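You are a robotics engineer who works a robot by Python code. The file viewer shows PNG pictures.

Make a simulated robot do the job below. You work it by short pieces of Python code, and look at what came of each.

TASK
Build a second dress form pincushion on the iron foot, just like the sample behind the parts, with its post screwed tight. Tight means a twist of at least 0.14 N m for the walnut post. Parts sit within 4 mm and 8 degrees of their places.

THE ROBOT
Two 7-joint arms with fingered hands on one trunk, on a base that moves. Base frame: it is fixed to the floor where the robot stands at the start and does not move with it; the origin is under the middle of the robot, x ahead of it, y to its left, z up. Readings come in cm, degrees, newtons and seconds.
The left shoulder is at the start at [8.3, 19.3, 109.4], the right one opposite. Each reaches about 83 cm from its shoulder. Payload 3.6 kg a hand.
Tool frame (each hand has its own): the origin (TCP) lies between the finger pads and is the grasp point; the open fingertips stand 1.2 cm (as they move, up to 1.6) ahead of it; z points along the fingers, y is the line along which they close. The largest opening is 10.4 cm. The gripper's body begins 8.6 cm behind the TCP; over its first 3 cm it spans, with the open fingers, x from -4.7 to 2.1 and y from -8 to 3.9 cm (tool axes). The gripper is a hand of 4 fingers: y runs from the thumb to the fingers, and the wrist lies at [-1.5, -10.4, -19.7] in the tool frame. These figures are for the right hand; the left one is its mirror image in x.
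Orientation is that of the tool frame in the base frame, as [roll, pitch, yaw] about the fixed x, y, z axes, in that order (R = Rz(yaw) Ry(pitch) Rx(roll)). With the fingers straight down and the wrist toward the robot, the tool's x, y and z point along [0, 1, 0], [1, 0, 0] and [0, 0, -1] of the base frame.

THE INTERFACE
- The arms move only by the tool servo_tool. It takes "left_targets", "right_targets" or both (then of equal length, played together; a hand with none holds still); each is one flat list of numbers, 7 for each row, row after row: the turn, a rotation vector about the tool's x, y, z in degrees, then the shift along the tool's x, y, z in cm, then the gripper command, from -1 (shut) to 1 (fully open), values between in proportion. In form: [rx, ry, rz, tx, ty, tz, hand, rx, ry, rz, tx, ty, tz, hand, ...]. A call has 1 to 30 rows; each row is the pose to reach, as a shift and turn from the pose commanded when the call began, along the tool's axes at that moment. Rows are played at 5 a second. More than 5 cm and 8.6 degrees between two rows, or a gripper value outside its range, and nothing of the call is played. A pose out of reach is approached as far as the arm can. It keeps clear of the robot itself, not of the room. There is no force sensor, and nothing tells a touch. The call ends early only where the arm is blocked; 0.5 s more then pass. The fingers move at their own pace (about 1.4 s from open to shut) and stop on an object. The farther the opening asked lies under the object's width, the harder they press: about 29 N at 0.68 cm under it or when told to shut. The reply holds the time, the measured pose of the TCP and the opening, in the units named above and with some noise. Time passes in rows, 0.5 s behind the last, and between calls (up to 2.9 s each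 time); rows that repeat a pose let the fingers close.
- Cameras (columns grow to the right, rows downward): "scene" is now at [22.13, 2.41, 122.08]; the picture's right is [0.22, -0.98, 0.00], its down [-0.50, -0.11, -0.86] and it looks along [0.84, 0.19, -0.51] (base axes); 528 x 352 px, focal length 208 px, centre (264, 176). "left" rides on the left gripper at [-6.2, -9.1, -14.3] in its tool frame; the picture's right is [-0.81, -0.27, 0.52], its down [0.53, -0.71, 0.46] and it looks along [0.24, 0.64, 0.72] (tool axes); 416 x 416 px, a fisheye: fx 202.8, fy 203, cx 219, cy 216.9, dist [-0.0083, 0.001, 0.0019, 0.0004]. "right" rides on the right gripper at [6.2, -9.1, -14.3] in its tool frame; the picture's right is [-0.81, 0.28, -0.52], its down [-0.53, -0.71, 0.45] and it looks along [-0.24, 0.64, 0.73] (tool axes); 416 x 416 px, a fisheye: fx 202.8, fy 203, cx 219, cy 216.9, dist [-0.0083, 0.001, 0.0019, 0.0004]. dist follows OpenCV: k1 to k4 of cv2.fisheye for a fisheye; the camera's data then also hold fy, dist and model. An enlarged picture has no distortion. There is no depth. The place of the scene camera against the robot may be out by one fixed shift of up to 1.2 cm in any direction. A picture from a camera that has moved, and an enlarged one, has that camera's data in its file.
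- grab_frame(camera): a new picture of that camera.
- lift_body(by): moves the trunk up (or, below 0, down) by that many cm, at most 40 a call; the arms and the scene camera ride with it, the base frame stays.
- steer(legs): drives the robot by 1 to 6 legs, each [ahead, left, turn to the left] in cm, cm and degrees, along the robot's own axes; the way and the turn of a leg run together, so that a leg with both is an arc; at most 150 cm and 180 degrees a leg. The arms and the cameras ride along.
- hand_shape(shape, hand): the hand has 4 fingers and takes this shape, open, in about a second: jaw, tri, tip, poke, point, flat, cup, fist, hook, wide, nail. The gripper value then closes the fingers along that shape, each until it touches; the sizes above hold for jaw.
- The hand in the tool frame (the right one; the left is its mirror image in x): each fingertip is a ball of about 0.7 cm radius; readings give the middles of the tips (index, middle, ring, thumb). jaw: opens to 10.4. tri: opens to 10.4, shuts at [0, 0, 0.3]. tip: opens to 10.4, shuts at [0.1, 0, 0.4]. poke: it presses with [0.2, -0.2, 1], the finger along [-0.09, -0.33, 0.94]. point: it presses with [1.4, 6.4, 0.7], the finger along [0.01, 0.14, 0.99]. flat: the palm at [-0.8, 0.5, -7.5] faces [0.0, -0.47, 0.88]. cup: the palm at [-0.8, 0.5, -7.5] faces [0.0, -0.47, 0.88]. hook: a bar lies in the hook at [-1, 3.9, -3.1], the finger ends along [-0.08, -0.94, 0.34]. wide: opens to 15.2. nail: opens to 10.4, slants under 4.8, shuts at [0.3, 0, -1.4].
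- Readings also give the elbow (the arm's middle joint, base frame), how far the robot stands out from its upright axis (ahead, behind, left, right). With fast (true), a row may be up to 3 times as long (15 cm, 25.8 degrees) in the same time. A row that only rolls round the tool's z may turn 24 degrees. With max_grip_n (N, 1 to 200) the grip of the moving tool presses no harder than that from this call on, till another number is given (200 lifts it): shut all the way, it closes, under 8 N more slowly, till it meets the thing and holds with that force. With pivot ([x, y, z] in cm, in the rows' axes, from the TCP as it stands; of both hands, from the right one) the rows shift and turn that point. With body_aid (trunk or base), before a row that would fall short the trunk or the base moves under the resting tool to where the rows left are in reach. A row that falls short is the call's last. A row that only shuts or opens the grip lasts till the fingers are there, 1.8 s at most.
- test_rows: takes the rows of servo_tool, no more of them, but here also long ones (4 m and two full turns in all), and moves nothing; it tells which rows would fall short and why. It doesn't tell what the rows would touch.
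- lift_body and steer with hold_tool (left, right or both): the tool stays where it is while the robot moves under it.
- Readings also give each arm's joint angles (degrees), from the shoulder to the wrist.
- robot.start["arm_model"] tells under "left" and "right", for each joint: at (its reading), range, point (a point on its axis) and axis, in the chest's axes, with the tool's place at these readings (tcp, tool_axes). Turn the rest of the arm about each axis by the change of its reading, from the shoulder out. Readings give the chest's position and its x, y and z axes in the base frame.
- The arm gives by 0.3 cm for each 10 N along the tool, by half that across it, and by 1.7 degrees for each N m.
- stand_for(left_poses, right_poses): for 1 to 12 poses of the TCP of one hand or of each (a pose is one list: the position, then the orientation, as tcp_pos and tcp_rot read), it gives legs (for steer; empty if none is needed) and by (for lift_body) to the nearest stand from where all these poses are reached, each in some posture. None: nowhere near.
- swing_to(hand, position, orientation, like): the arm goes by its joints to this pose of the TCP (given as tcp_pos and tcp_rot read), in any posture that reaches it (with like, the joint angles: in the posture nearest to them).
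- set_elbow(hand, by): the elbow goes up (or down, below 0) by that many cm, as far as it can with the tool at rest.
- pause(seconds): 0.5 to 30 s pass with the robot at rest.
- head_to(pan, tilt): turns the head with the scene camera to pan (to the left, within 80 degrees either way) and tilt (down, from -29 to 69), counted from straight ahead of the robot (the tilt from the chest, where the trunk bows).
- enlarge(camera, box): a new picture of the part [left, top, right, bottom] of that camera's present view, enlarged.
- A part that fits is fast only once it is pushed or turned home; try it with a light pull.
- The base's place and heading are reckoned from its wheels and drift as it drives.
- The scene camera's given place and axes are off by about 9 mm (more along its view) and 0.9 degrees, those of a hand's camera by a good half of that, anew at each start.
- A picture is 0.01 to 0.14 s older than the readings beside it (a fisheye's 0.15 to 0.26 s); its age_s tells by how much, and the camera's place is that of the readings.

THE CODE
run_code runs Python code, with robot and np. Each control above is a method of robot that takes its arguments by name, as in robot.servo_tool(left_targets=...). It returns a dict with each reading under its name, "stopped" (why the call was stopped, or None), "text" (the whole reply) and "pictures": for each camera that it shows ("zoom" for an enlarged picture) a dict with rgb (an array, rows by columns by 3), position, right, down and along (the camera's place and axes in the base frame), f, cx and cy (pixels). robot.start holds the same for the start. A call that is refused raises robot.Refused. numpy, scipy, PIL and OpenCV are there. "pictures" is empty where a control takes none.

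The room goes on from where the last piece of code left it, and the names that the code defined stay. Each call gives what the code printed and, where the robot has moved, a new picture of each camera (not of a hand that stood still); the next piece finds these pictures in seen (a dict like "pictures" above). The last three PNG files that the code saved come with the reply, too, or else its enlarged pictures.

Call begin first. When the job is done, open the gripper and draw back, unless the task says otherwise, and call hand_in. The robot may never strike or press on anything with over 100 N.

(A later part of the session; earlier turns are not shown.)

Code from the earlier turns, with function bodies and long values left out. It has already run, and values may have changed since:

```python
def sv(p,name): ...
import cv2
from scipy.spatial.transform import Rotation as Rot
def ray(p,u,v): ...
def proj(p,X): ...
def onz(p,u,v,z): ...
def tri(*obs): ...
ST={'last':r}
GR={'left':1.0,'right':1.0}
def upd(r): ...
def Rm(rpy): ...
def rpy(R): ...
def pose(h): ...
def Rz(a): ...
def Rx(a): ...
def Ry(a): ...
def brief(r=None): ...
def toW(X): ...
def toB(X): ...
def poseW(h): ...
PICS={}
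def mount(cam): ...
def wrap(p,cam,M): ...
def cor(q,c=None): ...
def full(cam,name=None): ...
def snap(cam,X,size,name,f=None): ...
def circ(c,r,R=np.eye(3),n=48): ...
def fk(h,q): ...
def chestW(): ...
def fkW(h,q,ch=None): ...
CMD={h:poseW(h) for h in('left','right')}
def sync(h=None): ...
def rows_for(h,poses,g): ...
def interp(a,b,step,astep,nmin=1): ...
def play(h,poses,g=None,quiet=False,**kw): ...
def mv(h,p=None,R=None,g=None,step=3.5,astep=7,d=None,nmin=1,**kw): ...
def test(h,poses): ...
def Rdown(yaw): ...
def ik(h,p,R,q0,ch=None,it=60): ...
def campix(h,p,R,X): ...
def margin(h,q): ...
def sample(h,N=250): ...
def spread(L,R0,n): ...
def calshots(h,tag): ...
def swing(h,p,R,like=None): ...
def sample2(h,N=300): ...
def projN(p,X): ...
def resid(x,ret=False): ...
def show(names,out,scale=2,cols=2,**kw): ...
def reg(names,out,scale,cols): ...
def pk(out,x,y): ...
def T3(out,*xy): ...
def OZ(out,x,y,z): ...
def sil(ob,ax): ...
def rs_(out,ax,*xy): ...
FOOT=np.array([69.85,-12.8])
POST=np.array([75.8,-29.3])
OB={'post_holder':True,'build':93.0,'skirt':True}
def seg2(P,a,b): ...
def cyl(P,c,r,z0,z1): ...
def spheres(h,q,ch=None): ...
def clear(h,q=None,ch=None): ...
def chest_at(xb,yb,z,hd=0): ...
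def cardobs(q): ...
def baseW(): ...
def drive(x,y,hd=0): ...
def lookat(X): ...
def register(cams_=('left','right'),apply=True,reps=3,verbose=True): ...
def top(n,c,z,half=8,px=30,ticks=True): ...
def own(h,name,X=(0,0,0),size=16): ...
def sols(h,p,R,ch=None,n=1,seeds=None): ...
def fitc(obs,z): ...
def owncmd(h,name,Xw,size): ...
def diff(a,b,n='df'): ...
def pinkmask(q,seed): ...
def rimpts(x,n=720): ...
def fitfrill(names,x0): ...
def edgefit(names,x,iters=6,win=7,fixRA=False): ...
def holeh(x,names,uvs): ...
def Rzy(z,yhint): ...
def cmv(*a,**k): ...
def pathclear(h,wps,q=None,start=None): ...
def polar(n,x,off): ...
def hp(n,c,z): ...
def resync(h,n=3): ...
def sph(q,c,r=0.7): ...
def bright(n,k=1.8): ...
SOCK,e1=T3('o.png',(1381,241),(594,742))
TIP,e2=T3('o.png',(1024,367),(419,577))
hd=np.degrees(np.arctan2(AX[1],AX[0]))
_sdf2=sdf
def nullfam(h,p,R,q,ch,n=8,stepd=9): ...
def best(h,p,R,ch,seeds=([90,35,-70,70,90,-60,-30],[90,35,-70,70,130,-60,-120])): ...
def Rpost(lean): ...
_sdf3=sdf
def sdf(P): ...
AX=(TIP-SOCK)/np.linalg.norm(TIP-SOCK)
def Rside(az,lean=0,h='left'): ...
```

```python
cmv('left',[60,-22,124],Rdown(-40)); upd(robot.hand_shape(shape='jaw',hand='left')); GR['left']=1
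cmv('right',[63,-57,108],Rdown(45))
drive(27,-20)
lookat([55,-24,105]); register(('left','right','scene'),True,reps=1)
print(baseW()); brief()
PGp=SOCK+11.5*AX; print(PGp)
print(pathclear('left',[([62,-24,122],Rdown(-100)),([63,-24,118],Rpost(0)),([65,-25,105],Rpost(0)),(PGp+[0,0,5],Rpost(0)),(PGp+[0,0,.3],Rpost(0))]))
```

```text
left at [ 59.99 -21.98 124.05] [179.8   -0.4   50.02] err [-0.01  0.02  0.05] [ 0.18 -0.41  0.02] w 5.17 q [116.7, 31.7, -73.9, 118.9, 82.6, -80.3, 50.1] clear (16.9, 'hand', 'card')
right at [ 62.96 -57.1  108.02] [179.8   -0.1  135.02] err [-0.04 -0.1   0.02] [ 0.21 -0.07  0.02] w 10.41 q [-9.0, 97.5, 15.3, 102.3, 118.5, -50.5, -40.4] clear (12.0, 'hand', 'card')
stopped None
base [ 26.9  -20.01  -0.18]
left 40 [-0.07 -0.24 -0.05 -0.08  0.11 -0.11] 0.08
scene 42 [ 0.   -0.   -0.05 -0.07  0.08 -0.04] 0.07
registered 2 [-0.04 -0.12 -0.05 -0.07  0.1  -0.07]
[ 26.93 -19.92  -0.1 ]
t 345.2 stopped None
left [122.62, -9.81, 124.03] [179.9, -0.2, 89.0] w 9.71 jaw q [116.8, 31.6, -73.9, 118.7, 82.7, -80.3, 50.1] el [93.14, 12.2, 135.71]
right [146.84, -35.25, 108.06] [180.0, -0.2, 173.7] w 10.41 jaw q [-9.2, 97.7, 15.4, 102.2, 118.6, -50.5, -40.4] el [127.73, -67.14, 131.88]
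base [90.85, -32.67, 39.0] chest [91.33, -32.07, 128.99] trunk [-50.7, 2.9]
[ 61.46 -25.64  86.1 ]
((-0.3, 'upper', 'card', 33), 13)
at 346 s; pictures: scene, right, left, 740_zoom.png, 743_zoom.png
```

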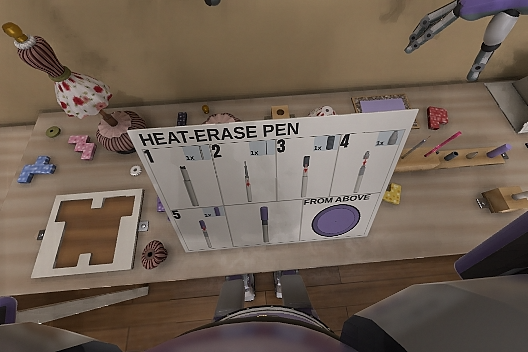

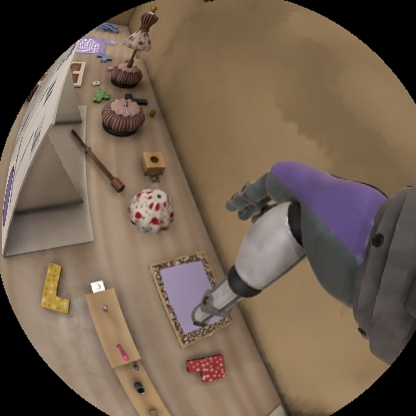

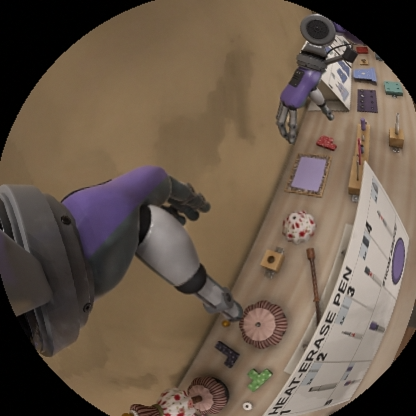

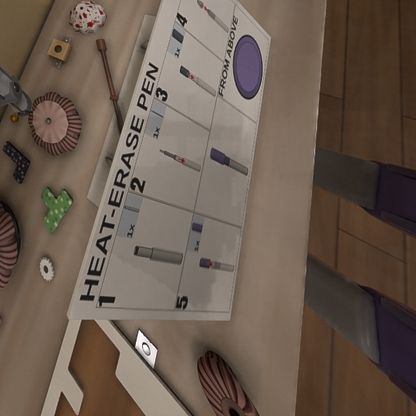

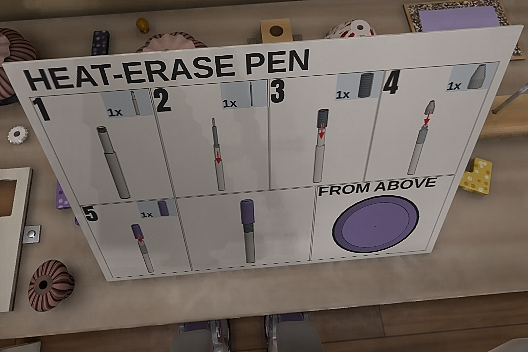

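```python
def elbow(h,by):
    r=upd(robot.set_elbow(hand=h,by=by)); print('elbow',toW(r[h+'_elbow']),r[h+'_joint angles'],clear(h),poseW(h)[0]-CMD[h][0])
mv('left',g=-0.5,quiet=True)
cmv('left',[63,-24,122],Rdown(-100),minc=3); cmv('left',[63,-24,118],Rpost(0),minc=3)
elbow('left',6)
cmv('left',[65,-25,106],Rpost(0),minc=3,seg=4); print(toW(ST['last']['left_elbow']))
for qq in nullfam('left',*CMD['left'],np.array(ST['last']['left_joint angles']),chestW(),4): print(np.round(qq),fkW('left',qq)[2][3],clear('left',qq))
```

```text
left at [ 62.96 -24.02 121.98] [180.    0.  -10.3] err [-0.04 -0.02 -0.02] [-0.   0.  -0.3] w 2.7 q [103.7, 27.0, -65.4, 105.0, 109.3, -78.9, -19.3] clear (13.4, 'upper', 'sample')
left at [ 62.9  -23.84 118.14] [179.8   0.  -61.3] err [-0.1   0.16  0.14] [-0.1   0.18 -0.15] w 2.7 q [98.4, 12.8, -65.2, 84.7, 120.0, -103.4, -69.8] clear (7.4, 'wrist', 'wall')
elbow [ 60.01   5.62 133.28] [111.7, 16.2, -84.6, 84.6, 133.7, -91.8, -78.5] (7.4, 'wrist', 'wall') [-0.11  0.17  0.16]
left at [ 65.05 -25.05 106.12] [179.9   0.  -61.2] err [ 0.05 -0.05  0.12] [-0.05  0.09 -0.05] w 2.7 q [100.6, 13.5, -90.8, 79.5, 124.5, -85.3, -87.2] clear (5.2, 'hand', 'card')
[ 60.81   4.1  126.71]
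[101.  14. -91.  80. 124. -85. -87.] [ 60.7    3.92 126.91] (5.2, 'hand', 'card')
[ 97.  13. -85.  80. 120. -88. -85.] [ 60.56   3.89 125.17] (5.1, 'hand', 'card')
[ 93.  13. -80.  80. 115. -92. -83.] [ 60.35   3.67 123.42] (5.1, 'hand', 'card')
[ 89.  12. -74.  80. 111. -96. -82.] [ 60.06   3.28 121.71] (5.1, 'hand', 'card')
[  86.   11.  -69.   80.  107. -100.  -80.] [ 59.69   2.72 120.03] (5.1, 'hand', 'card')
[104.  13. -96.  80. 129. -82. -89.] [ 60.76   3.84 128.65] (5.1, 'hand', 'card')
[ 108.   13. -102.   80.  134.  -79.  -92.] [ 60.75   3.58 130.35] (5.1, 'hand', 'card')
[ 112.   12. -107.   80.  139.  -76.  -95.] [ 60.66   3.16 132.01] (5.1, 'hand', 'card')
[ 115.   11. -112.   80.  144.  -74.  -98.] [ 60.5    2.6  133.61] (5.1, 'hand', 'card')
at 359 s; pictures: scene, left
```

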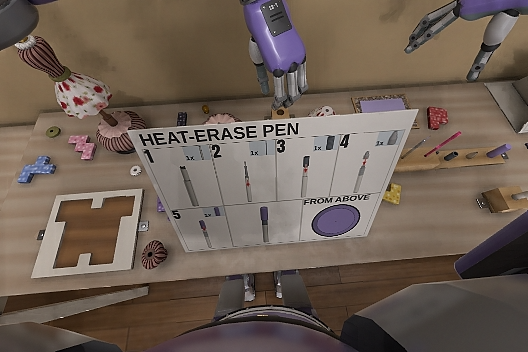

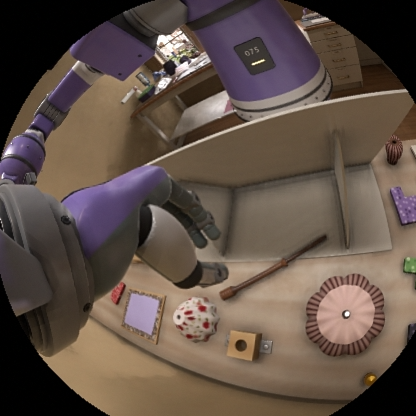

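```python
snap('left',[61.5,-25.7,86],28,'a')
elbow('left',4)
cmv('left',[62.5,-25.6,95],Rpost(0),minc=3,seg=4); print(toW(ST['last']['left_elbow']))
snap('left',[61.5,-25.7,86],26,'b'); snap('right',[61.5,-25.7,86],26,'c')
show([bright('a',1.5),bright('b',1.5),bright('c',1.5)],'o.png',scale=1.75,cols=2,marks=[SOCK,TIP])
```

```text
elbow [ 60.79   3.49 130.86] [109.3, 12.4, -103.8, 79.7, 135.7, -78.1, -93.1] (5.1, 'hand', 'card') [-0.06 -0.05  0.04]
left at [ 62.42 -25.64  95.01] [180.   -0.1 -61.2] err [-0.08 -0.04  0.01] [-0.09 -0.05 -0.05] w 2.7 q [98.9, 10.7, -109.6, 80.0, 128.8, -67.8, -95.9] clear (6.1, 'hand', 'card')
[ 60.61   2.39 125.25]
at 362 s; pictures: scene, left, o.png
```

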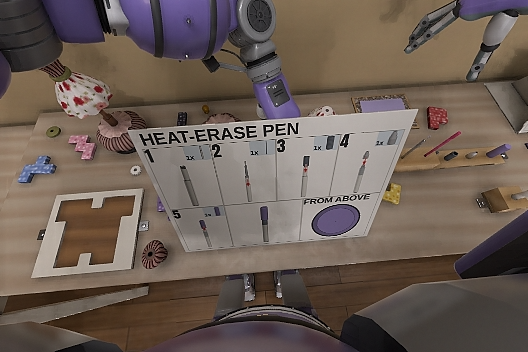

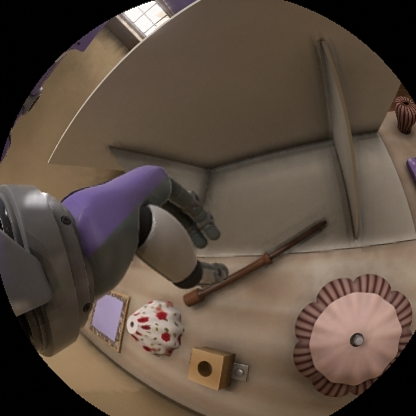

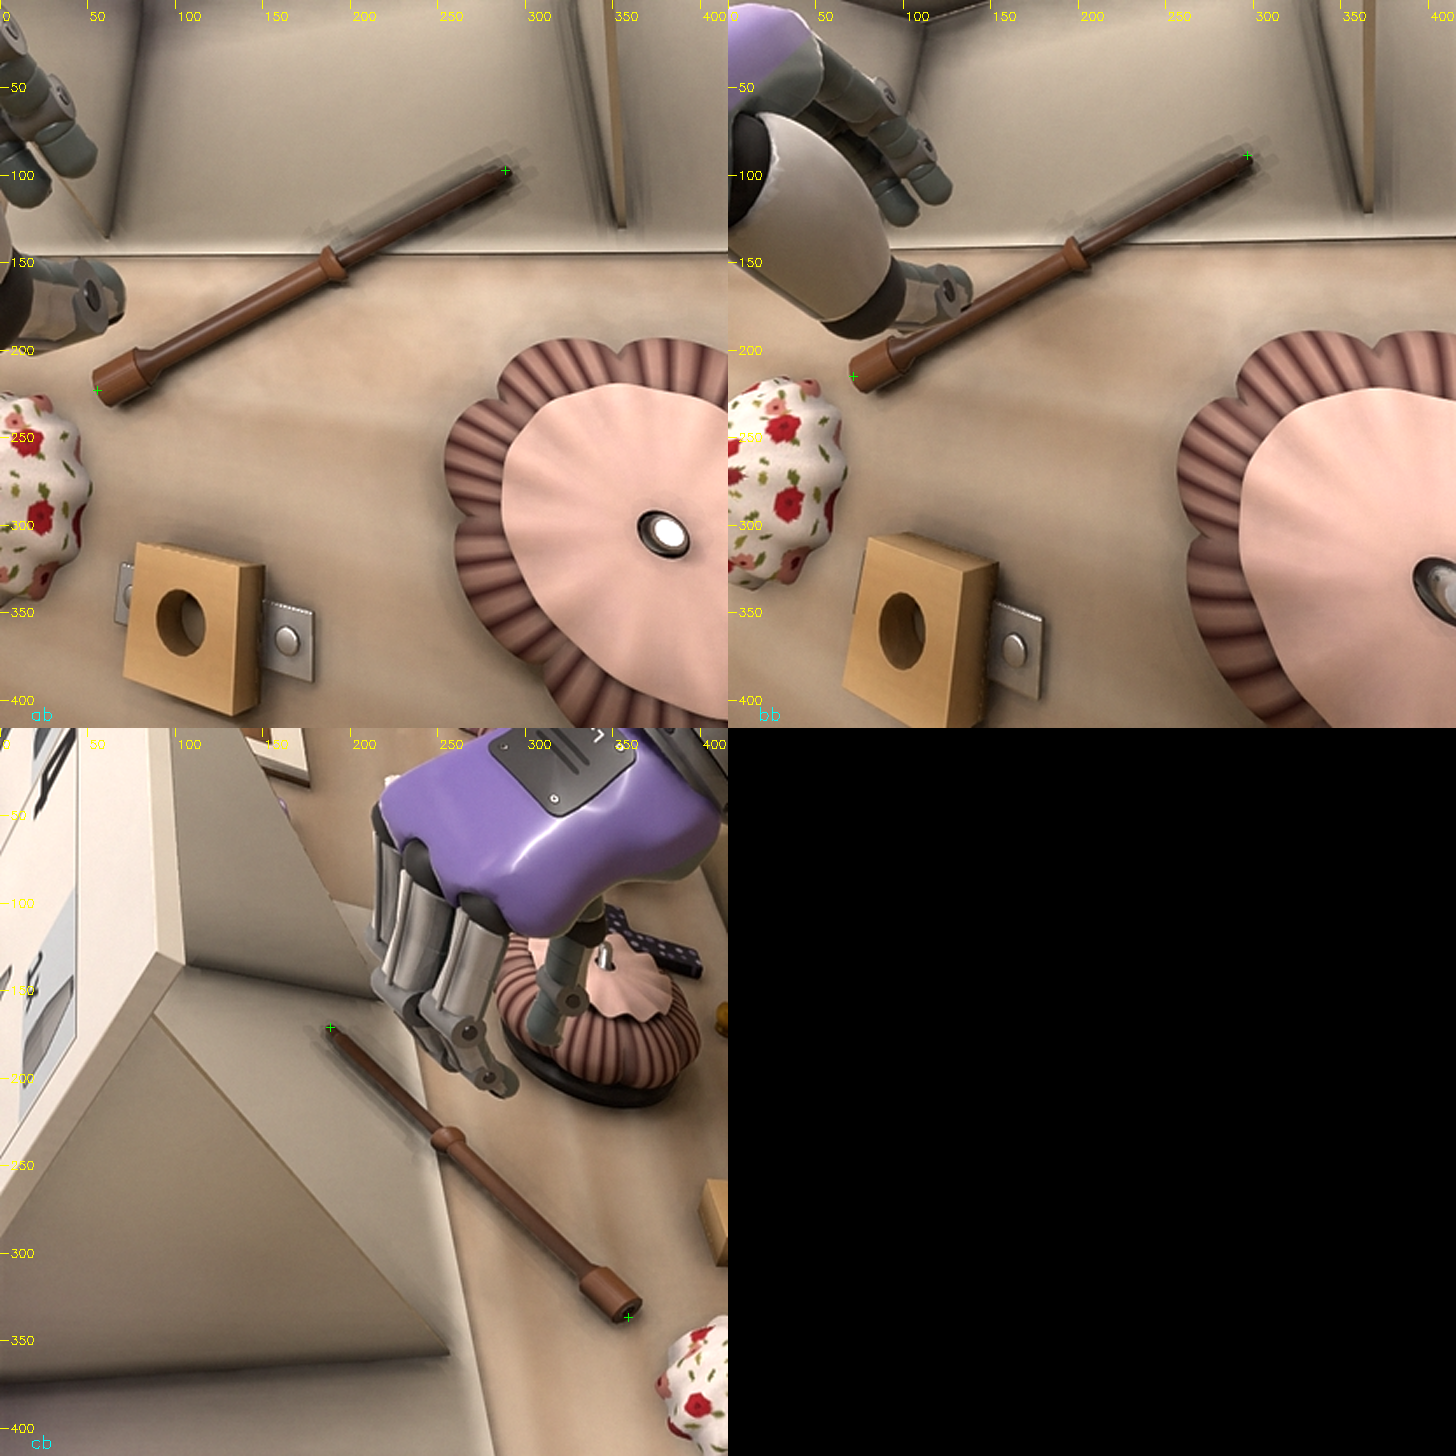

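```python
TIP,e1=T3('o.png',(507,172),(1250,161),(333,1031)); FL,e2=T3('o.png',(334,264),(1077,254),(448,1140)); SOCK,e3=T3('o.png',(103,389),(859,375),(628,1310)); print(TIP,e1,FL,e2,SOCK,e3)
a_=OZ('o.png',1077,254,85.95); b_=OZ('o.png',859,375,86.05); AX=(a_-b_)/np.linalg.norm(a_-b_); hd=np.degrees(np.arctan2(AX[1],AX[0])); print(a_,b_,hd)
PGp=a_-2.6*AX; PGp[2]=86.3; print(PGp)
cmv('left',PGp+[0,0,3],Rpost(0),minc=2.5,seg=3,step=1.5)
cmv('left',PGp+[0,0,0.4],Rpost(0),minc=2.5,seg=3,step=0.8); upd(robot.pause(seconds=0.7))
own('left','a',(0,0,0),10); snap('right',PGp,9,'b'); print(ST['last']['left_fingertips'])
show([bright('a',1.5),bright('b',1.5)],'o.png',scale=1.9,cols=2,curves=[[[-8,0,0.7],[8,0,0.7]]])
```

```text
[ 56.1  -15.7   85.84] [0.1  0.09 0.01] [ 60.31 -23.34  86.1 ] [0.04 0.05 0.01] [ 66.98 -35.28  86.19] [0.05 0.1  0.12]
[ 60.31 -23.37  85.95] [ 66.9  -35.33  86.05] 118.8665334562154
[ 61.56 -25.65  86.3 ]
left at [ 61.51 -25.42  89.39] [179.9   0.1 -61.2] err [-0.05  0.23  0.09] [ 0.04  0.14 -0.07] w 2.7 q [93.0, 9.2, -112.3, 76.7, 125.9, -64.1, -98.9] clear (5.5, 'hand', 'build')
left at [ 61.54 -25.41  86.64] [179.9   0.1 -61.2] err [-0.02  0.24 -0.06] [ 0.04  0.14 -0.07] w 2.7 q [90.4, 7.5, -114.0, 72.6, 126.1, -63.0, -101.9] clear (4.3, 'hand', 'build')
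[[-0.64, 2.02, 0.36], [1.11, 2.05, 0.31], [2.69, 2.07, -0.02], [0.01, -2.04, 0.28]]
at 366 s; pictures: scene, left, o.png
```

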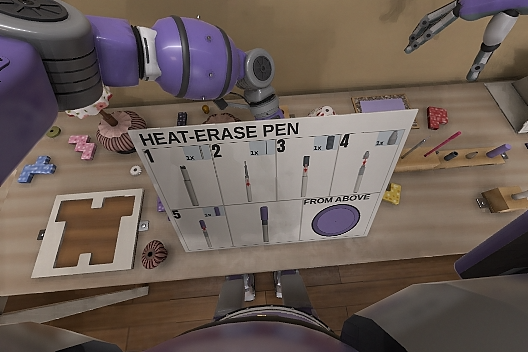

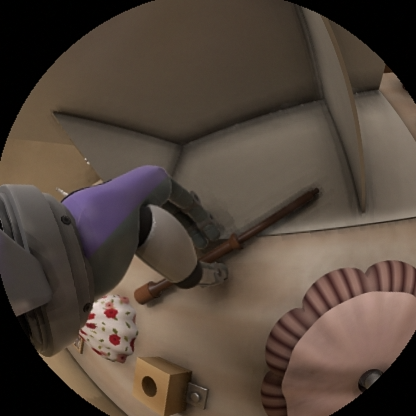

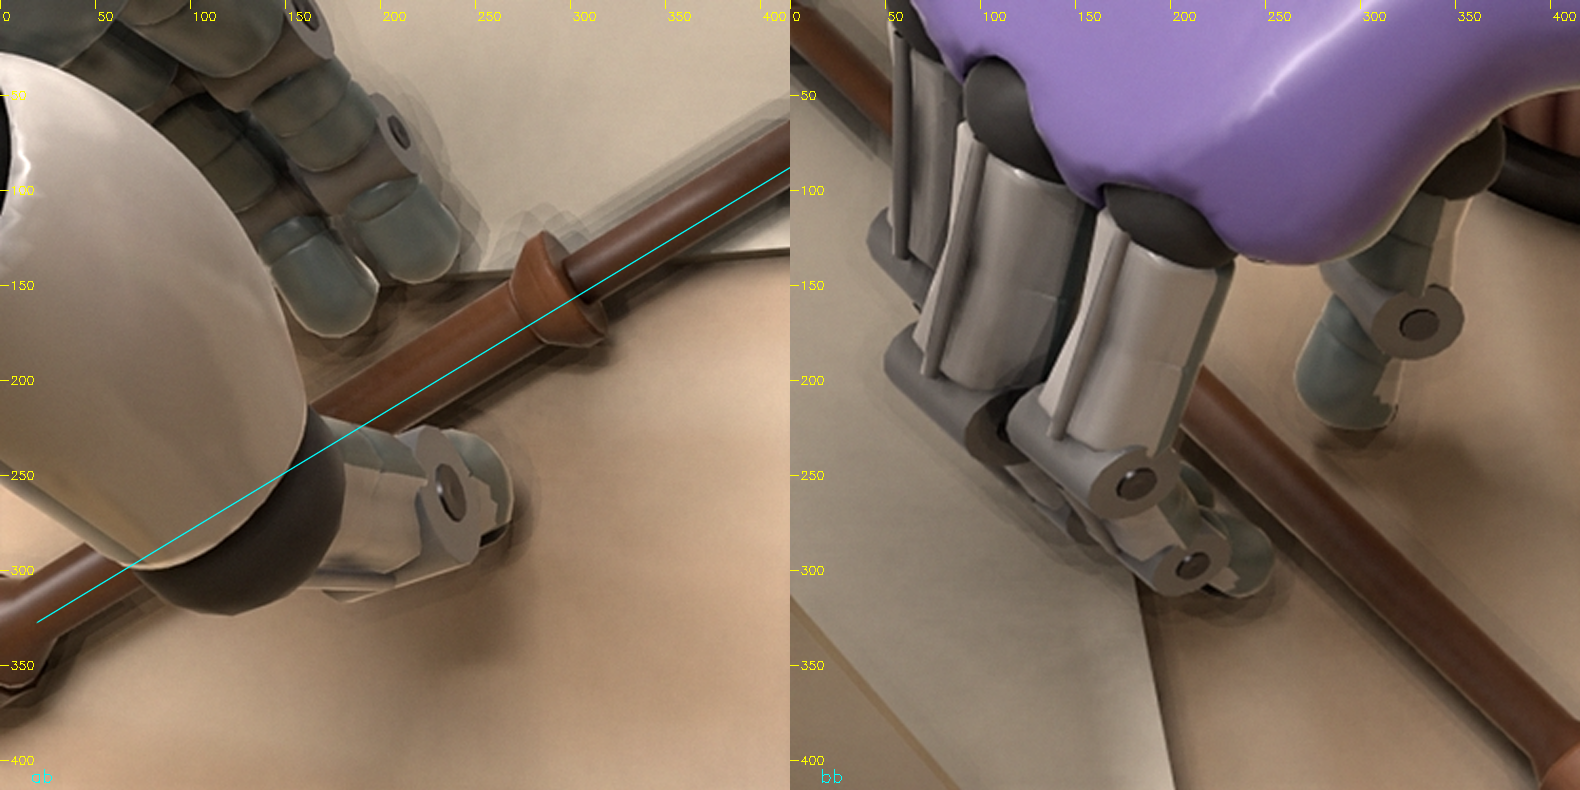

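```python
mv('left',CMD['left'][0]+CMD['left'][1]@np.array([0,0.2,0]),Rpost(-2),g=-0.62,nmin=2)
mv('left',d=[0,0,-0.45],step=0.2)
mv('left',g=-0.95,max_grip_n=12,nmin=6); print(ST['last']['left_fingertips'])
own('left','c0',(0,0,0),14)
mv('left',d=[0,0,2],step=0.5); own('left','c1',(0,0,0),14); print(ST['last']['left_fingertips'])
upd(robot.pause(seconds=3)); own('left','c2',(0,0,0),14); diff('c1','c2'); snap('right',PGp+[0,0,2],14,'b'); print(ST['last']['left_fingertips'],ST['last']['left_gripper_width'])
show([bright('c0',1.5),bright('c2',1.5),'df',bright('b',1.5)],'o.png',scale=1.5,cols=2)
```

```text
left at [ 61.35 -25.57  86.62] [180.    2.1 -61.3] err [-0.04  0.17 -0.08] [ 0.09  0.05 -0.17] w 2.3 q [90.4, 6.0, -114.3, 71.0, 126.5, -64.7, -100.8]
left at [ 61.31 -25.64  86.52] [179.8   2.1 -61.3] err [-0.07  0.1   0.27] [-0.01  0.22 -0.16] w 1.99 q [89.9, 5.8, -114.2, 70.3, 126.4, -64.9, -101.1]
left at [ 61.29 -25.68  86.38] [-179.9    2.   -61.4] err [-0.09  0.06  0.13] [ 0.05 -0.09 -0.27] w 0.91 q [89.9, 5.8, -114.3, 70.4, 126.2, -64.7, -101.2]
[[-0.59, 0.9, 0.24], [1.12, 1.06, 0.29], [2.79, 0.98, -0.01], [-0.05, -1.22, 0.27]]
left at [ 61.35 -25.76  88.26] [-179.9    2.   -61.2] err [-0.04 -0.02  0.01] [ 0.05 -0.09 -0.07] w 0.87 q [91.9, 6.9, -113.2, 73.4, 126.2, -65.3, -98.9]
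[[-0.64, 1.02, 0.32], [1.04, 1.04, 0.3], [2.75, 0.87, 0.0], [-0.07, -1.12, 0.3]]
[[-0.64, 1.02, 0.32], [1.08, 1.01, 0.3], [2.71, 0.86, 0.01], [-0.02, -1.07, 0.19]] 0.93
at 374 s; pictures: scene, left, o.png
```

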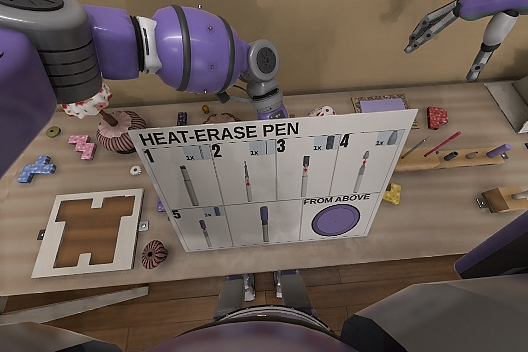

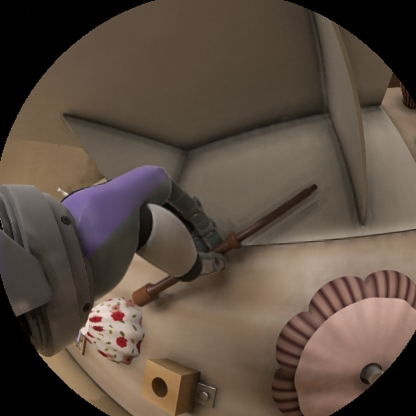

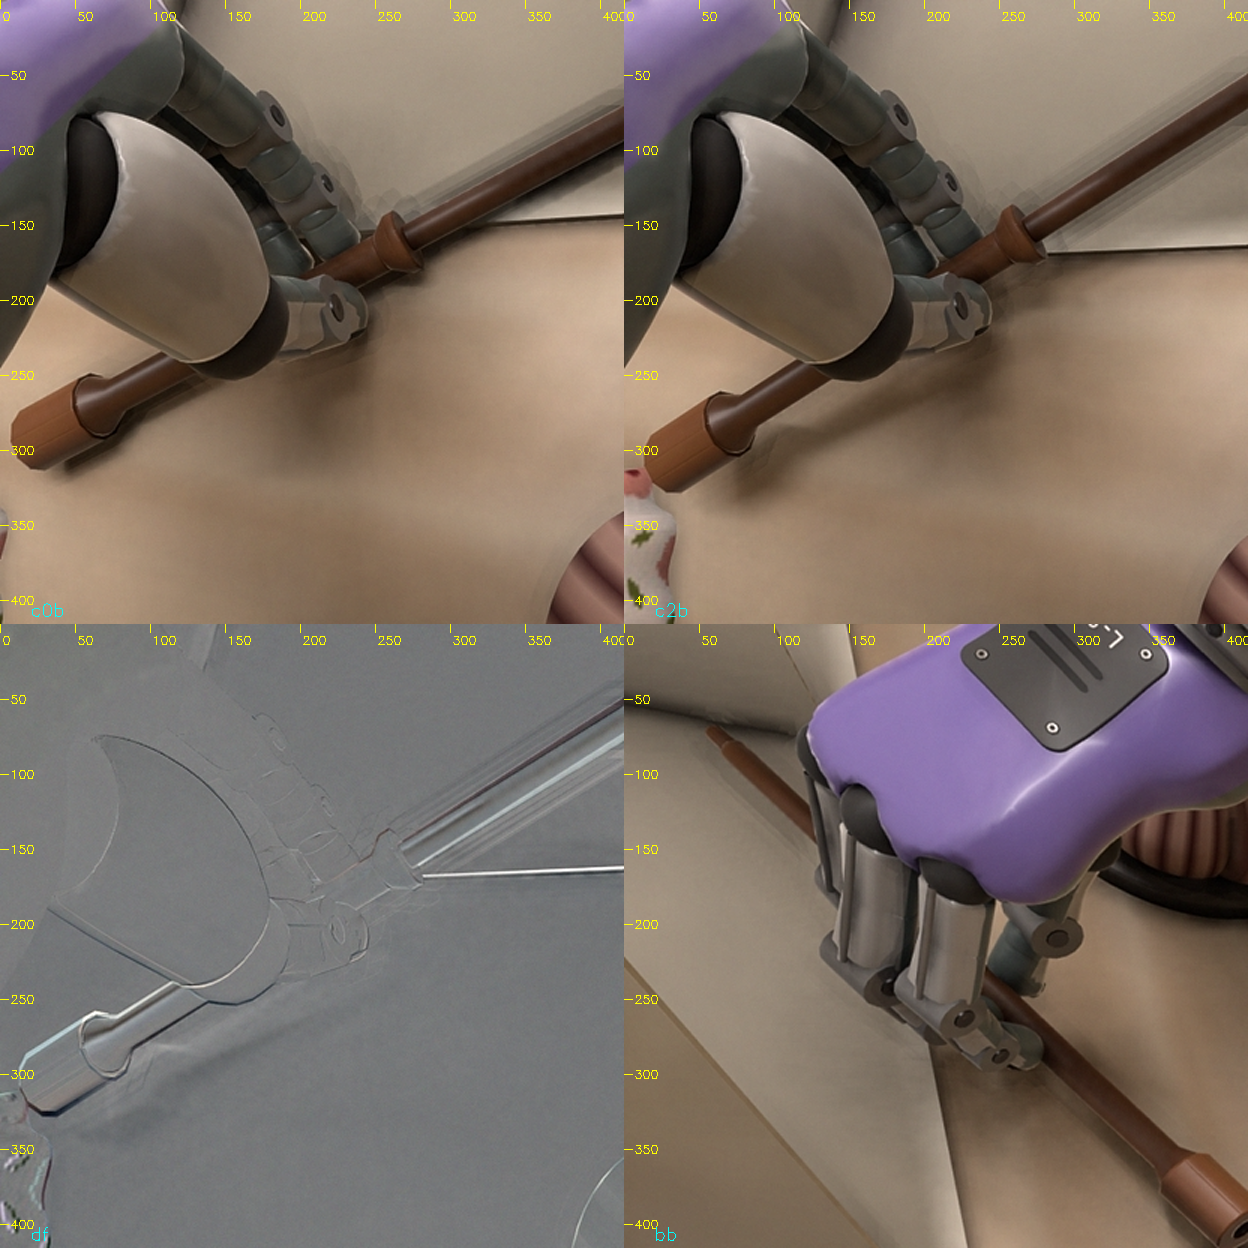

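```python
def rodtrack(q):
    im=cv2.GaussianBlur(np.ascontiguousarray(q['rgb']).astype('float32'),(0,0),0.8); m=(im[...,0]/(im[...,1]+1)>1.42)&(im[...,0]>25); out=[]
    for x,y0,y1 in((30,250,380),(400,10,150)):
        ys=np.nonzero(m[y0:y1,x-3:x+4])[0]; out.append(round(float(ys.mean()+y0),2) if len(ys) else None)
    return out
print([rodtrack(PICS[n]) for n in('c0','c1','c2')])
for k in range(4):
    upd(robot.pause(seconds=2.5)); print(rodtrack(own('left','c3',(0,0,0),14)),ST['last']['left_gripper_width'],ST['last']['left_fingertips'])
p,R=poseW('left'); own('left','c4',(0,0,0),26); snap('right',p,28,'b')
show([bright('c4W',1.5),bright('b',1.5)],'o.png',scale=1.9,cols=2)
```

```text
[[286.06, 93.96], [308.75, 79.56], [316.21, 74.36]]
[316.1, 74.43] 0.93 [[-0.64, 1.02, 0.32], [1.08, 1.01, 0.3], [2.71, 0.86, 0.01], [-0.02, -1.07, 0.19]]
[315.25, 76.11] 0.93 [[-0.64, 1.02, 0.32], [1.08, 1.01, 0.3], [2.71, 0.86, 0.01], [0.04, -1.1, 0.18]]
[315.02, 76.15] 0.93 [[-0.64, 1.02, 0.32], [1.08, 1.01, 0.3], [2.71, 0.86, 0.01], [0.04, -1.1, 0.18]]
[317.3, 73.91] 0.92 [[-0.64, 1.02, 0.32], [1.08, 1.01, 0.3], [2.73, 0.82, -0.12], [0.04, -1.1, 0.18]]
at 384 s; pictures: scene, o.png
```

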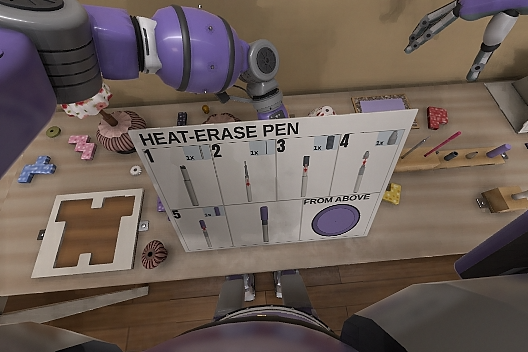

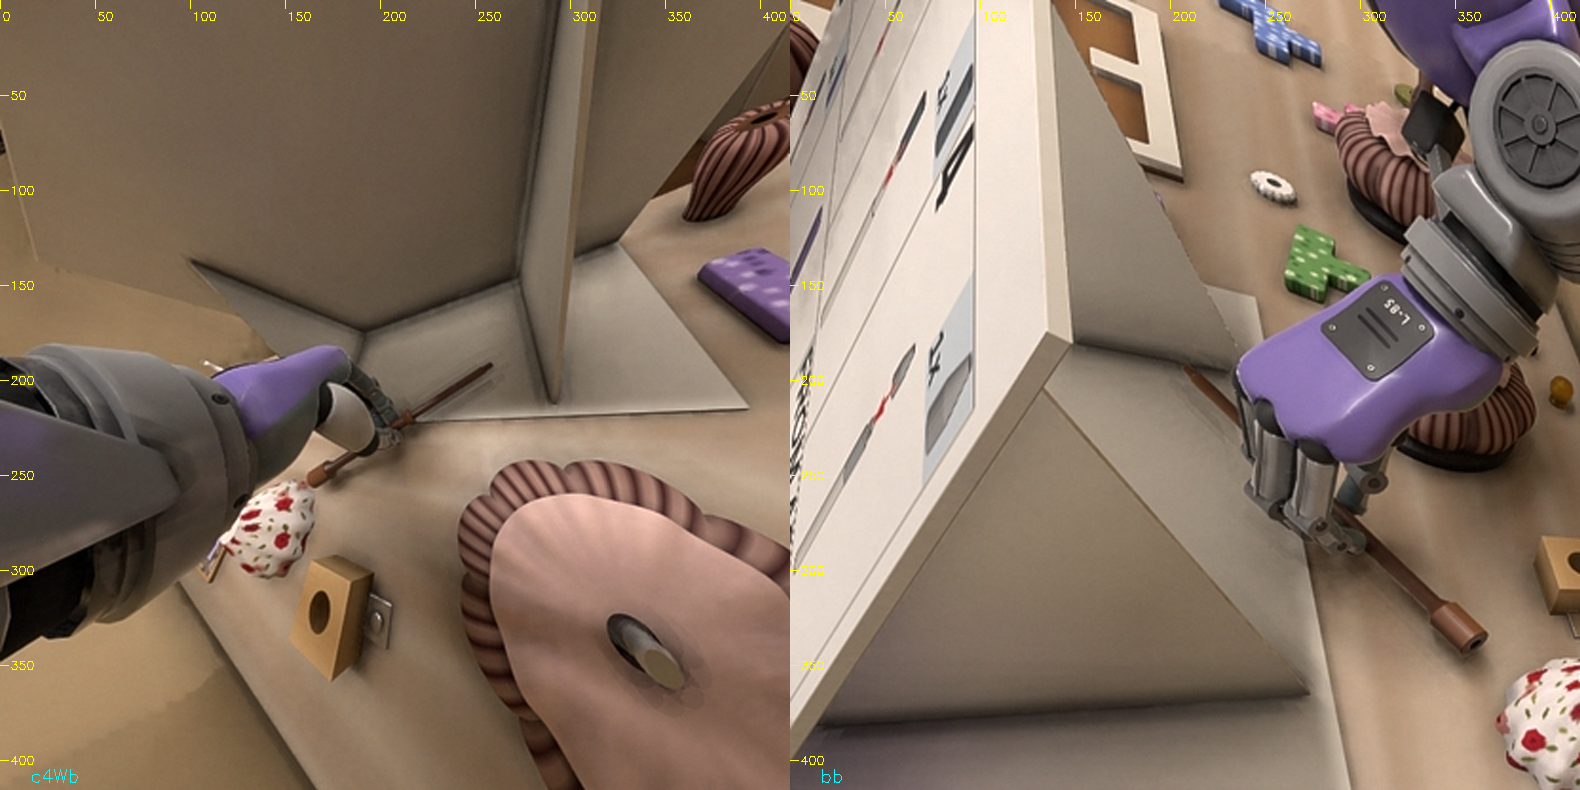

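```python
def chk(n='c3'): print(rodtrack(own('left',n,(0,0,0),14)),ST['last']['left_gripper_width'])
cmv('left',[63,-25.5,95],step=1.5,seg=4,minc=3); chk()
cmv('left',[67,-24.5,106],step=2,seg=4,minc=3); chk()
cmv('left',[66,-22,120],step=2.5,seg=5,minc=3); chk()
print(pathclear('left',[([66,-18,121],Rdown(-80)),([68,-14,121],Rdown(2)),([69.85,-12.8,120],Rside(120,2)),([*FOOT,103],Rside(120,2))]))
print(test('left',[(np.array(a,float),b) for a,b in[([66,-18,121],Rdown(-80)),([68,-14,121],Rdown(2)),([69.85,-12.8,120],Rside(120,2)),([*FOOT,103],Rside(120,2))]]))
```

```text
left at [ 62.95 -25.35  94.99] [180.    2.  -61.2] err [-0.05  0.15 -0.01] [-0.    0.   -0.07] w 0.92 q [99.4, 9.0, -110.8, 77.2, 130.5, -69.8, -96.4] clear (6.4, 'hand', 'card')
[320.4, 77.85] 0.92
left at [ 66.8  -24.38 106.02] [180.    2.  -61.4] err [-0.2   0.12  0.02] [-0.    0.   -0.27] w 0.92 q [109.5, 10.2, -104.9, 72.8, 137.0, -82.5, -95.9] clear (3.2, 'wrist', 'wall')
[298.38, 76.52] 0.92
left at [ 65.84 -21.63 119.98] [-179.8    2.   -61.2] err [-0.16  0.37 -0.02] [ 0.1  -0.18 -0.08] w 0.92 q [119.6, 15.3, -93.6, 75.6, 141.7, -95.5, -86.8] clear (4.3, 'wrist', 'wall')
[None, 69.19] 0.92
((3.7, 'cam', 'card', 17), 2)
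every row is in reach
left fingertips at the last pose, as now bent (base frame): [[120.5, 0.3, 103.6], [120.4, 0.4, 101.9], [120.0, 0.6, 100.3], [118.8, -0.9, 103.0]]
at 391 s; pictures: scene, left, 812_zoom.png, 817_zoom.png, 822_zoom.png
```

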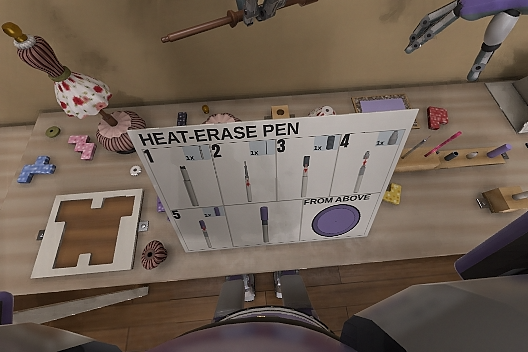

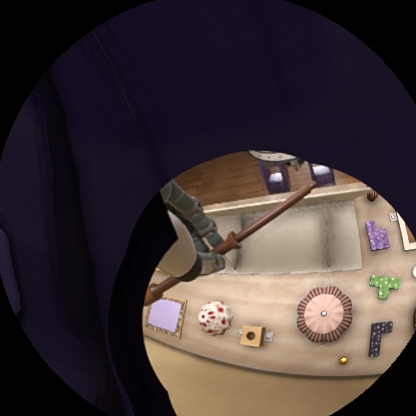

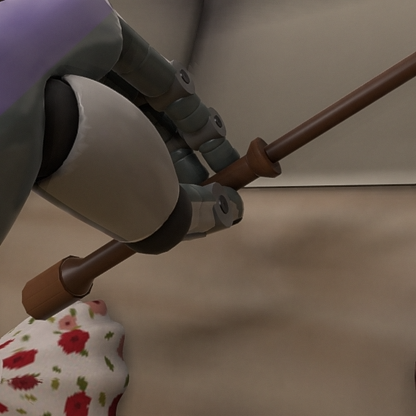

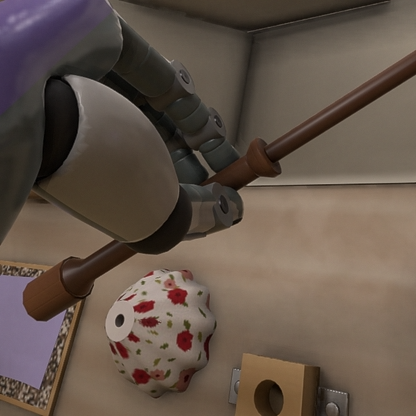

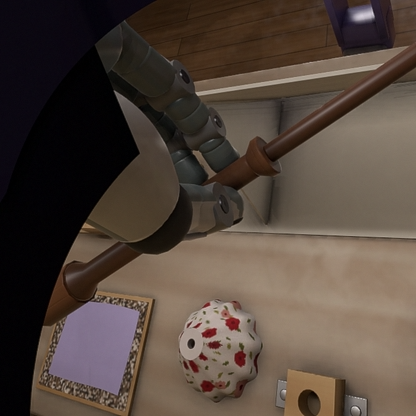

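```python
cmv('left',[66,-18,121],Rdown(-80),astep=6,minc=3); chk()
cmv('left',[68,-14,121],Rdown(2),astep=6,minc=3); chk()
cmv('left',[69.85,-12.8,120],Rside(120,2),astep=5,minc=3,seg=5); chk()
lookat([*FOOT,112]); p,R=poseW('left'); snap('scene',p,48,'a'); snap('right',p,30,'b')
show([bright('a',1.5),bright('b',1.5),'c3'],'o.png',scale=1.25,cols=3,curves=[[[*FOOT,90],[*FOOT,135]]])
```

```text
left at [ 65.87 -17.82 120.91] [-179.9    0.2    9.8] err [-0.13  0.18 -0.09] [ 0.06  0.21 -0.2 ] w 0.88 q [138.1, 40.4, -110.4, 111.5, 127.5, -48.8, -20.2] clear (14.6, 'wrist', 'wall')
[None, 64.56] 0.88
left at [ 67.83 -13.91 121.04] [179.9   0.   92.2] err [-0.17  0.09  0.04] [ 0.  -0.1  0.2] w 0.82 q [150.0, 33.1, -114.1, 125.6, 85.1, -71.5, 93.6] clear (12.3, 'hand', 'wall')
[330.69, 65.45] 0.82
left at [ 69.79 -12.63 120.16] [-178.7   87.9   93.3] err [-0.06  0.17  0.16] [ 0.1   0.05 -0.2 ] w 0.6 q [55.2, 70.8, -55.4, 128.6, 9.5, -2.6, 150.7] clear (7.6, 'wrist', 'card')
[353.5, 69.38] 0.6
at 408 s; pictures: scene, left, o.png
```

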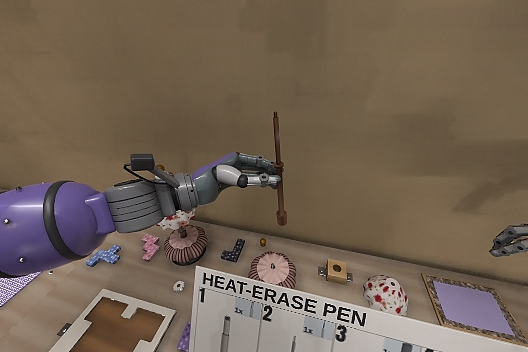

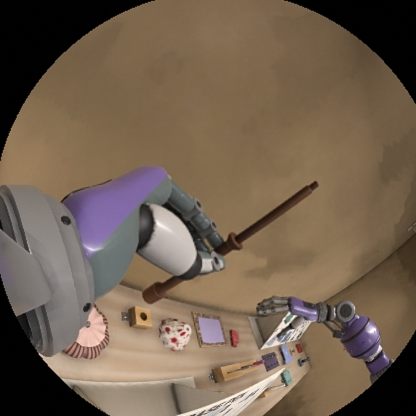

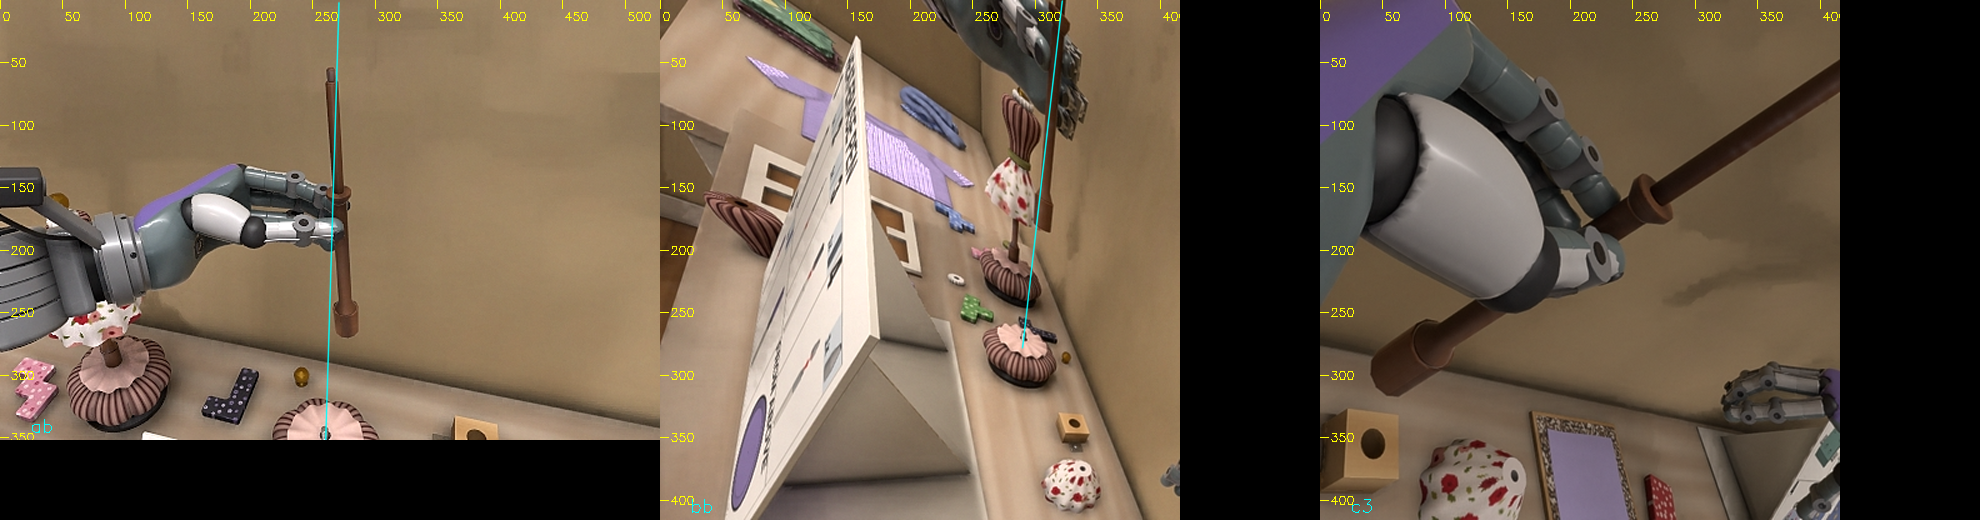

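```python
print(ST['last']['left_fingertips'])
fs,fr=full('scene'),full('right')
snap('scene',p,14,'a',fs); snap('scene',p-[0,0,0],44,'a2',fs); own('left','c5',(0,0,0.5),5); own('left','c6',(0,0,0.5),19)
show([bright('a',1.5),bright('a2',1.5),bright('c5',1.8),bright('c6W',1.8)],'o.png',scale=1.5,cols=2)
```

```text
[[-0.59, 0.81, 0.43], [1.17, 0.97, 0.31], [2.69, 0.66, -0.11], [0.01, -1.03, 0.3]]
at 408 s; pictures: o.png
```

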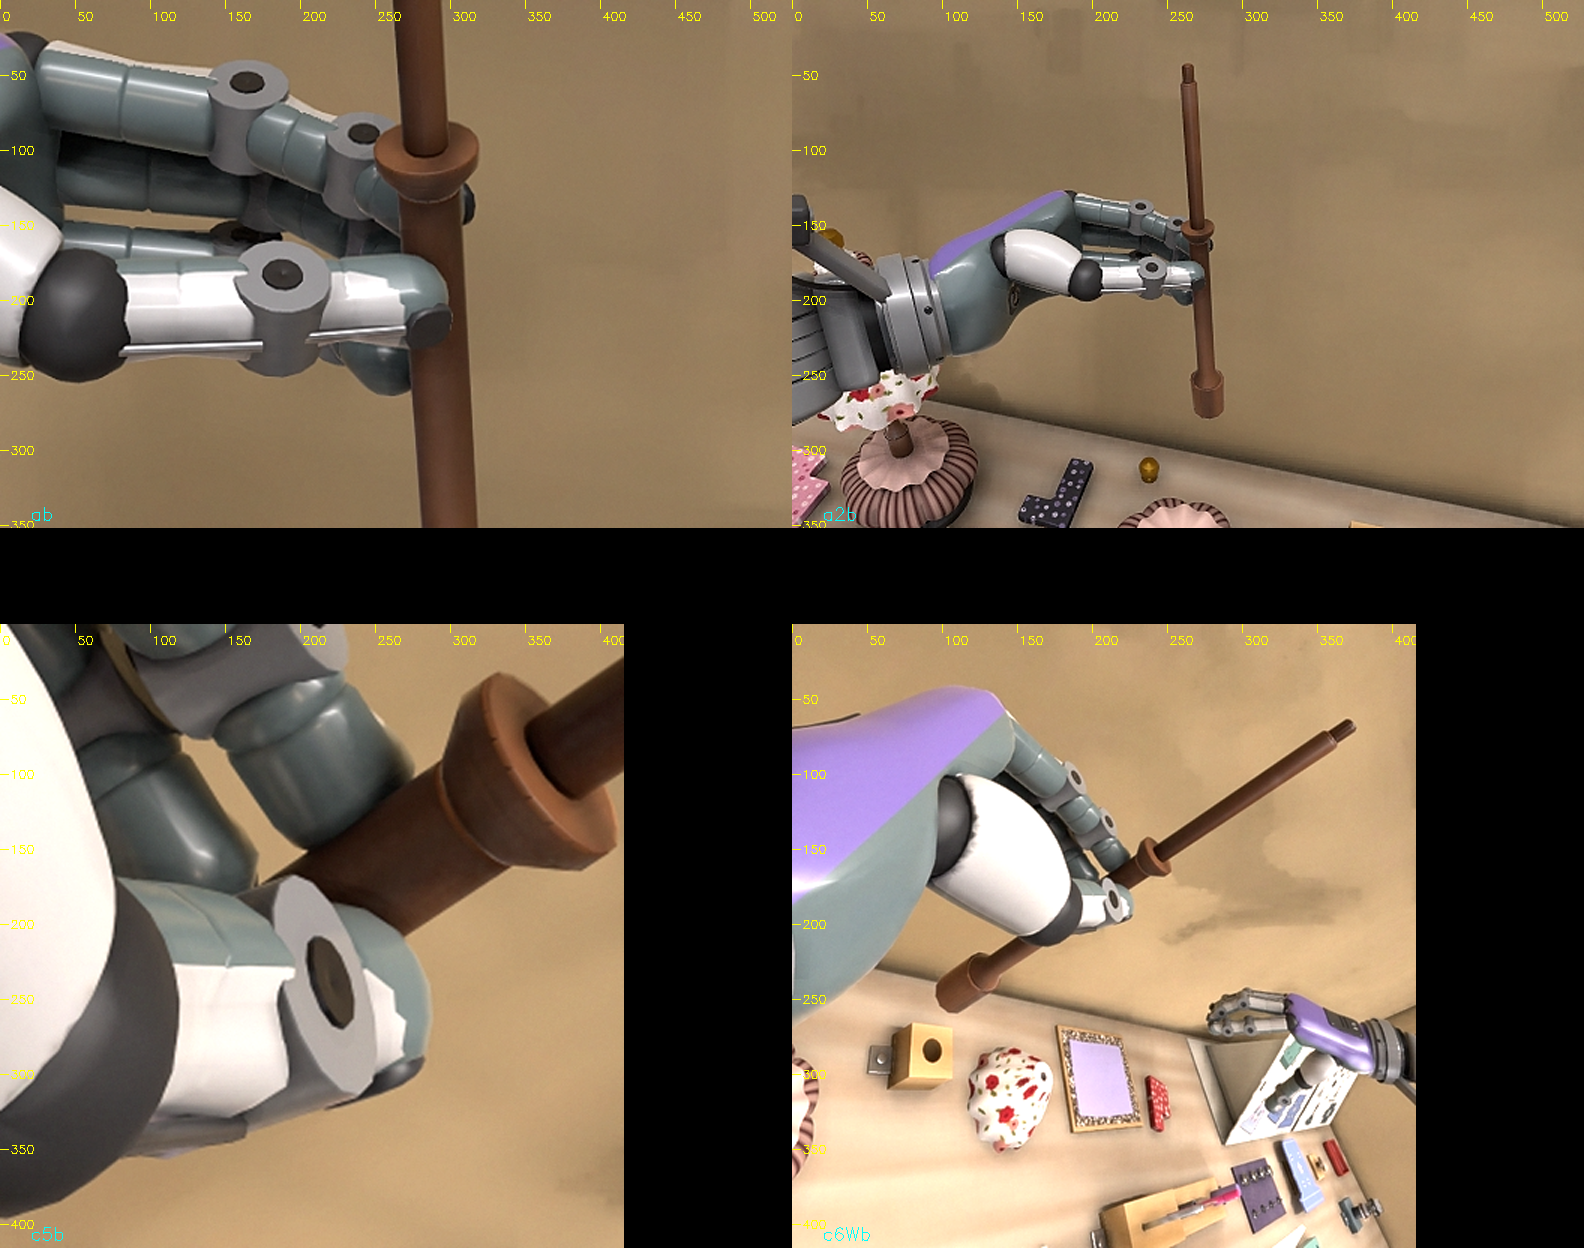

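```python
A1=T3('o.png',(1188,67),(1349,725)); A2=T3('o.png',(1197,227),(1156,856)); A3=T3('o.png',(1207,381),(983,972)); print(A1,A2,A3)
ax=A1[0]-A3[0]; ax/=np.linalg.norm(ax); axT=R.T@ax; botT=R.T@(A3[0]-2.6*ax-p); print('axis tool',axT,'bottom',botT,np.linalg.norm(A1[0]-A3[0]))
def upright(Rh,axT):
    a=Rh@axT; v=np.cross(a,[0,0,1]); return Rot.from_rotvec(v/np.linalg.norm(v)*np.arccos(a[2])).as_matrix()@Rh
HOLE=np.array([75.8,-29.25,88.1]); 
print('hole',onz(PICS['c6W'],(933.5-792)/1.5,(1049.5-624)/1.5,88.1))
for az in(108,112,116,120):
    Rh=upright(Rside(az,2),axT)
    print(az,[pathclear('left',[(HOLE+[0,0,6]-Rh@botT,Rh),(HOLE+[0,0,dz]-Rh@botT,Rh)]) for dz in(-1.5,-2.8)])
```

```text
(array([ 69.62, -12.49, 131.32]), array([0.08, 0.08])) (array([ 69.82, -13.18, 122.63]), array([0.02, 0.02])) (array([ 70.11, -14.16, 111.19]), array([0.08, 0.08]))
axis tool [-0.99 -0.02 -0.12] bottom [11.5   0.34  2.13] 20.204154132199324
hole [ 75.99 -29.46  88.1 ]
108 [((2.3, 'wrist', 'build', 35), 18), ((1.0, 'wrist', 'build', 36), 18)]
112 [((1.7, 'fore', 'card', 29), 18), ((0.9, 'wrist', 'build', 37), 18)]
116 [((0.7, 'fore', 'card', 30), 17), ((0.7, 'fore', 'card', 30), 17)]
120 [((-0.3, 'fore', 'card', 30), 17), ((-0.3, 'fore', 'card', 30), 17)]
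at 408 s; pictures: none, as the robot has not moved
```

```python
Rh=upright(Rside(110,2),axT); off=CMD['left'][0]-p
w1=(HOLE+[0,0,6]-Rh@botT+off,Rh); w2=(HOLE+[0,0,1.0]-Rh@botT+off,Rh)
ok=play('left',interp(CMD['left'],w1,3,6)+interp(w1,w2,2,6),max_grip_n=5); print(clear('left'),ST['last']['left_fingertips'])
fs,fr=full('scene'),full('right'); p,R=poseW('left')
snap('scene',HOLE+[0,0,2],12,'a',fs); snap('right',HOLE+[0,0,2],7,'b',fr); snap('scene',HOLE+[0,0,22],12,'a2',fs); snap('right',HOLE+[0,0,22],7,'b2',fr)
show([bright('a',1.5),bright('b',1.5),bright('a2',1.8),bright('b2',1.8)],'o.png',scale=1.5,cols=2,curves=[[HOLE,HOLE+[0,0,26]],circ(HOLE,1.1)])
```

```text
left at [ 75.74 -28.54 100.54] [-166.4   83.2   95.7] err [-0.15  0.09 -0.07] [-0.14  0.25 -0.06] w 0.74 q [59.0, 32.1, -75.3, 87.3, 5.2, 8.5, 134.2]
(3.3, 'hand', 'wall') [[-0.56, 1.04, 0.39], [1.15, 0.99, 0.46], [2.74, 0.56, 0.07], [0.01, -1.03, 0.3]]
at 410 s; pictures: scene, left, o.png
```

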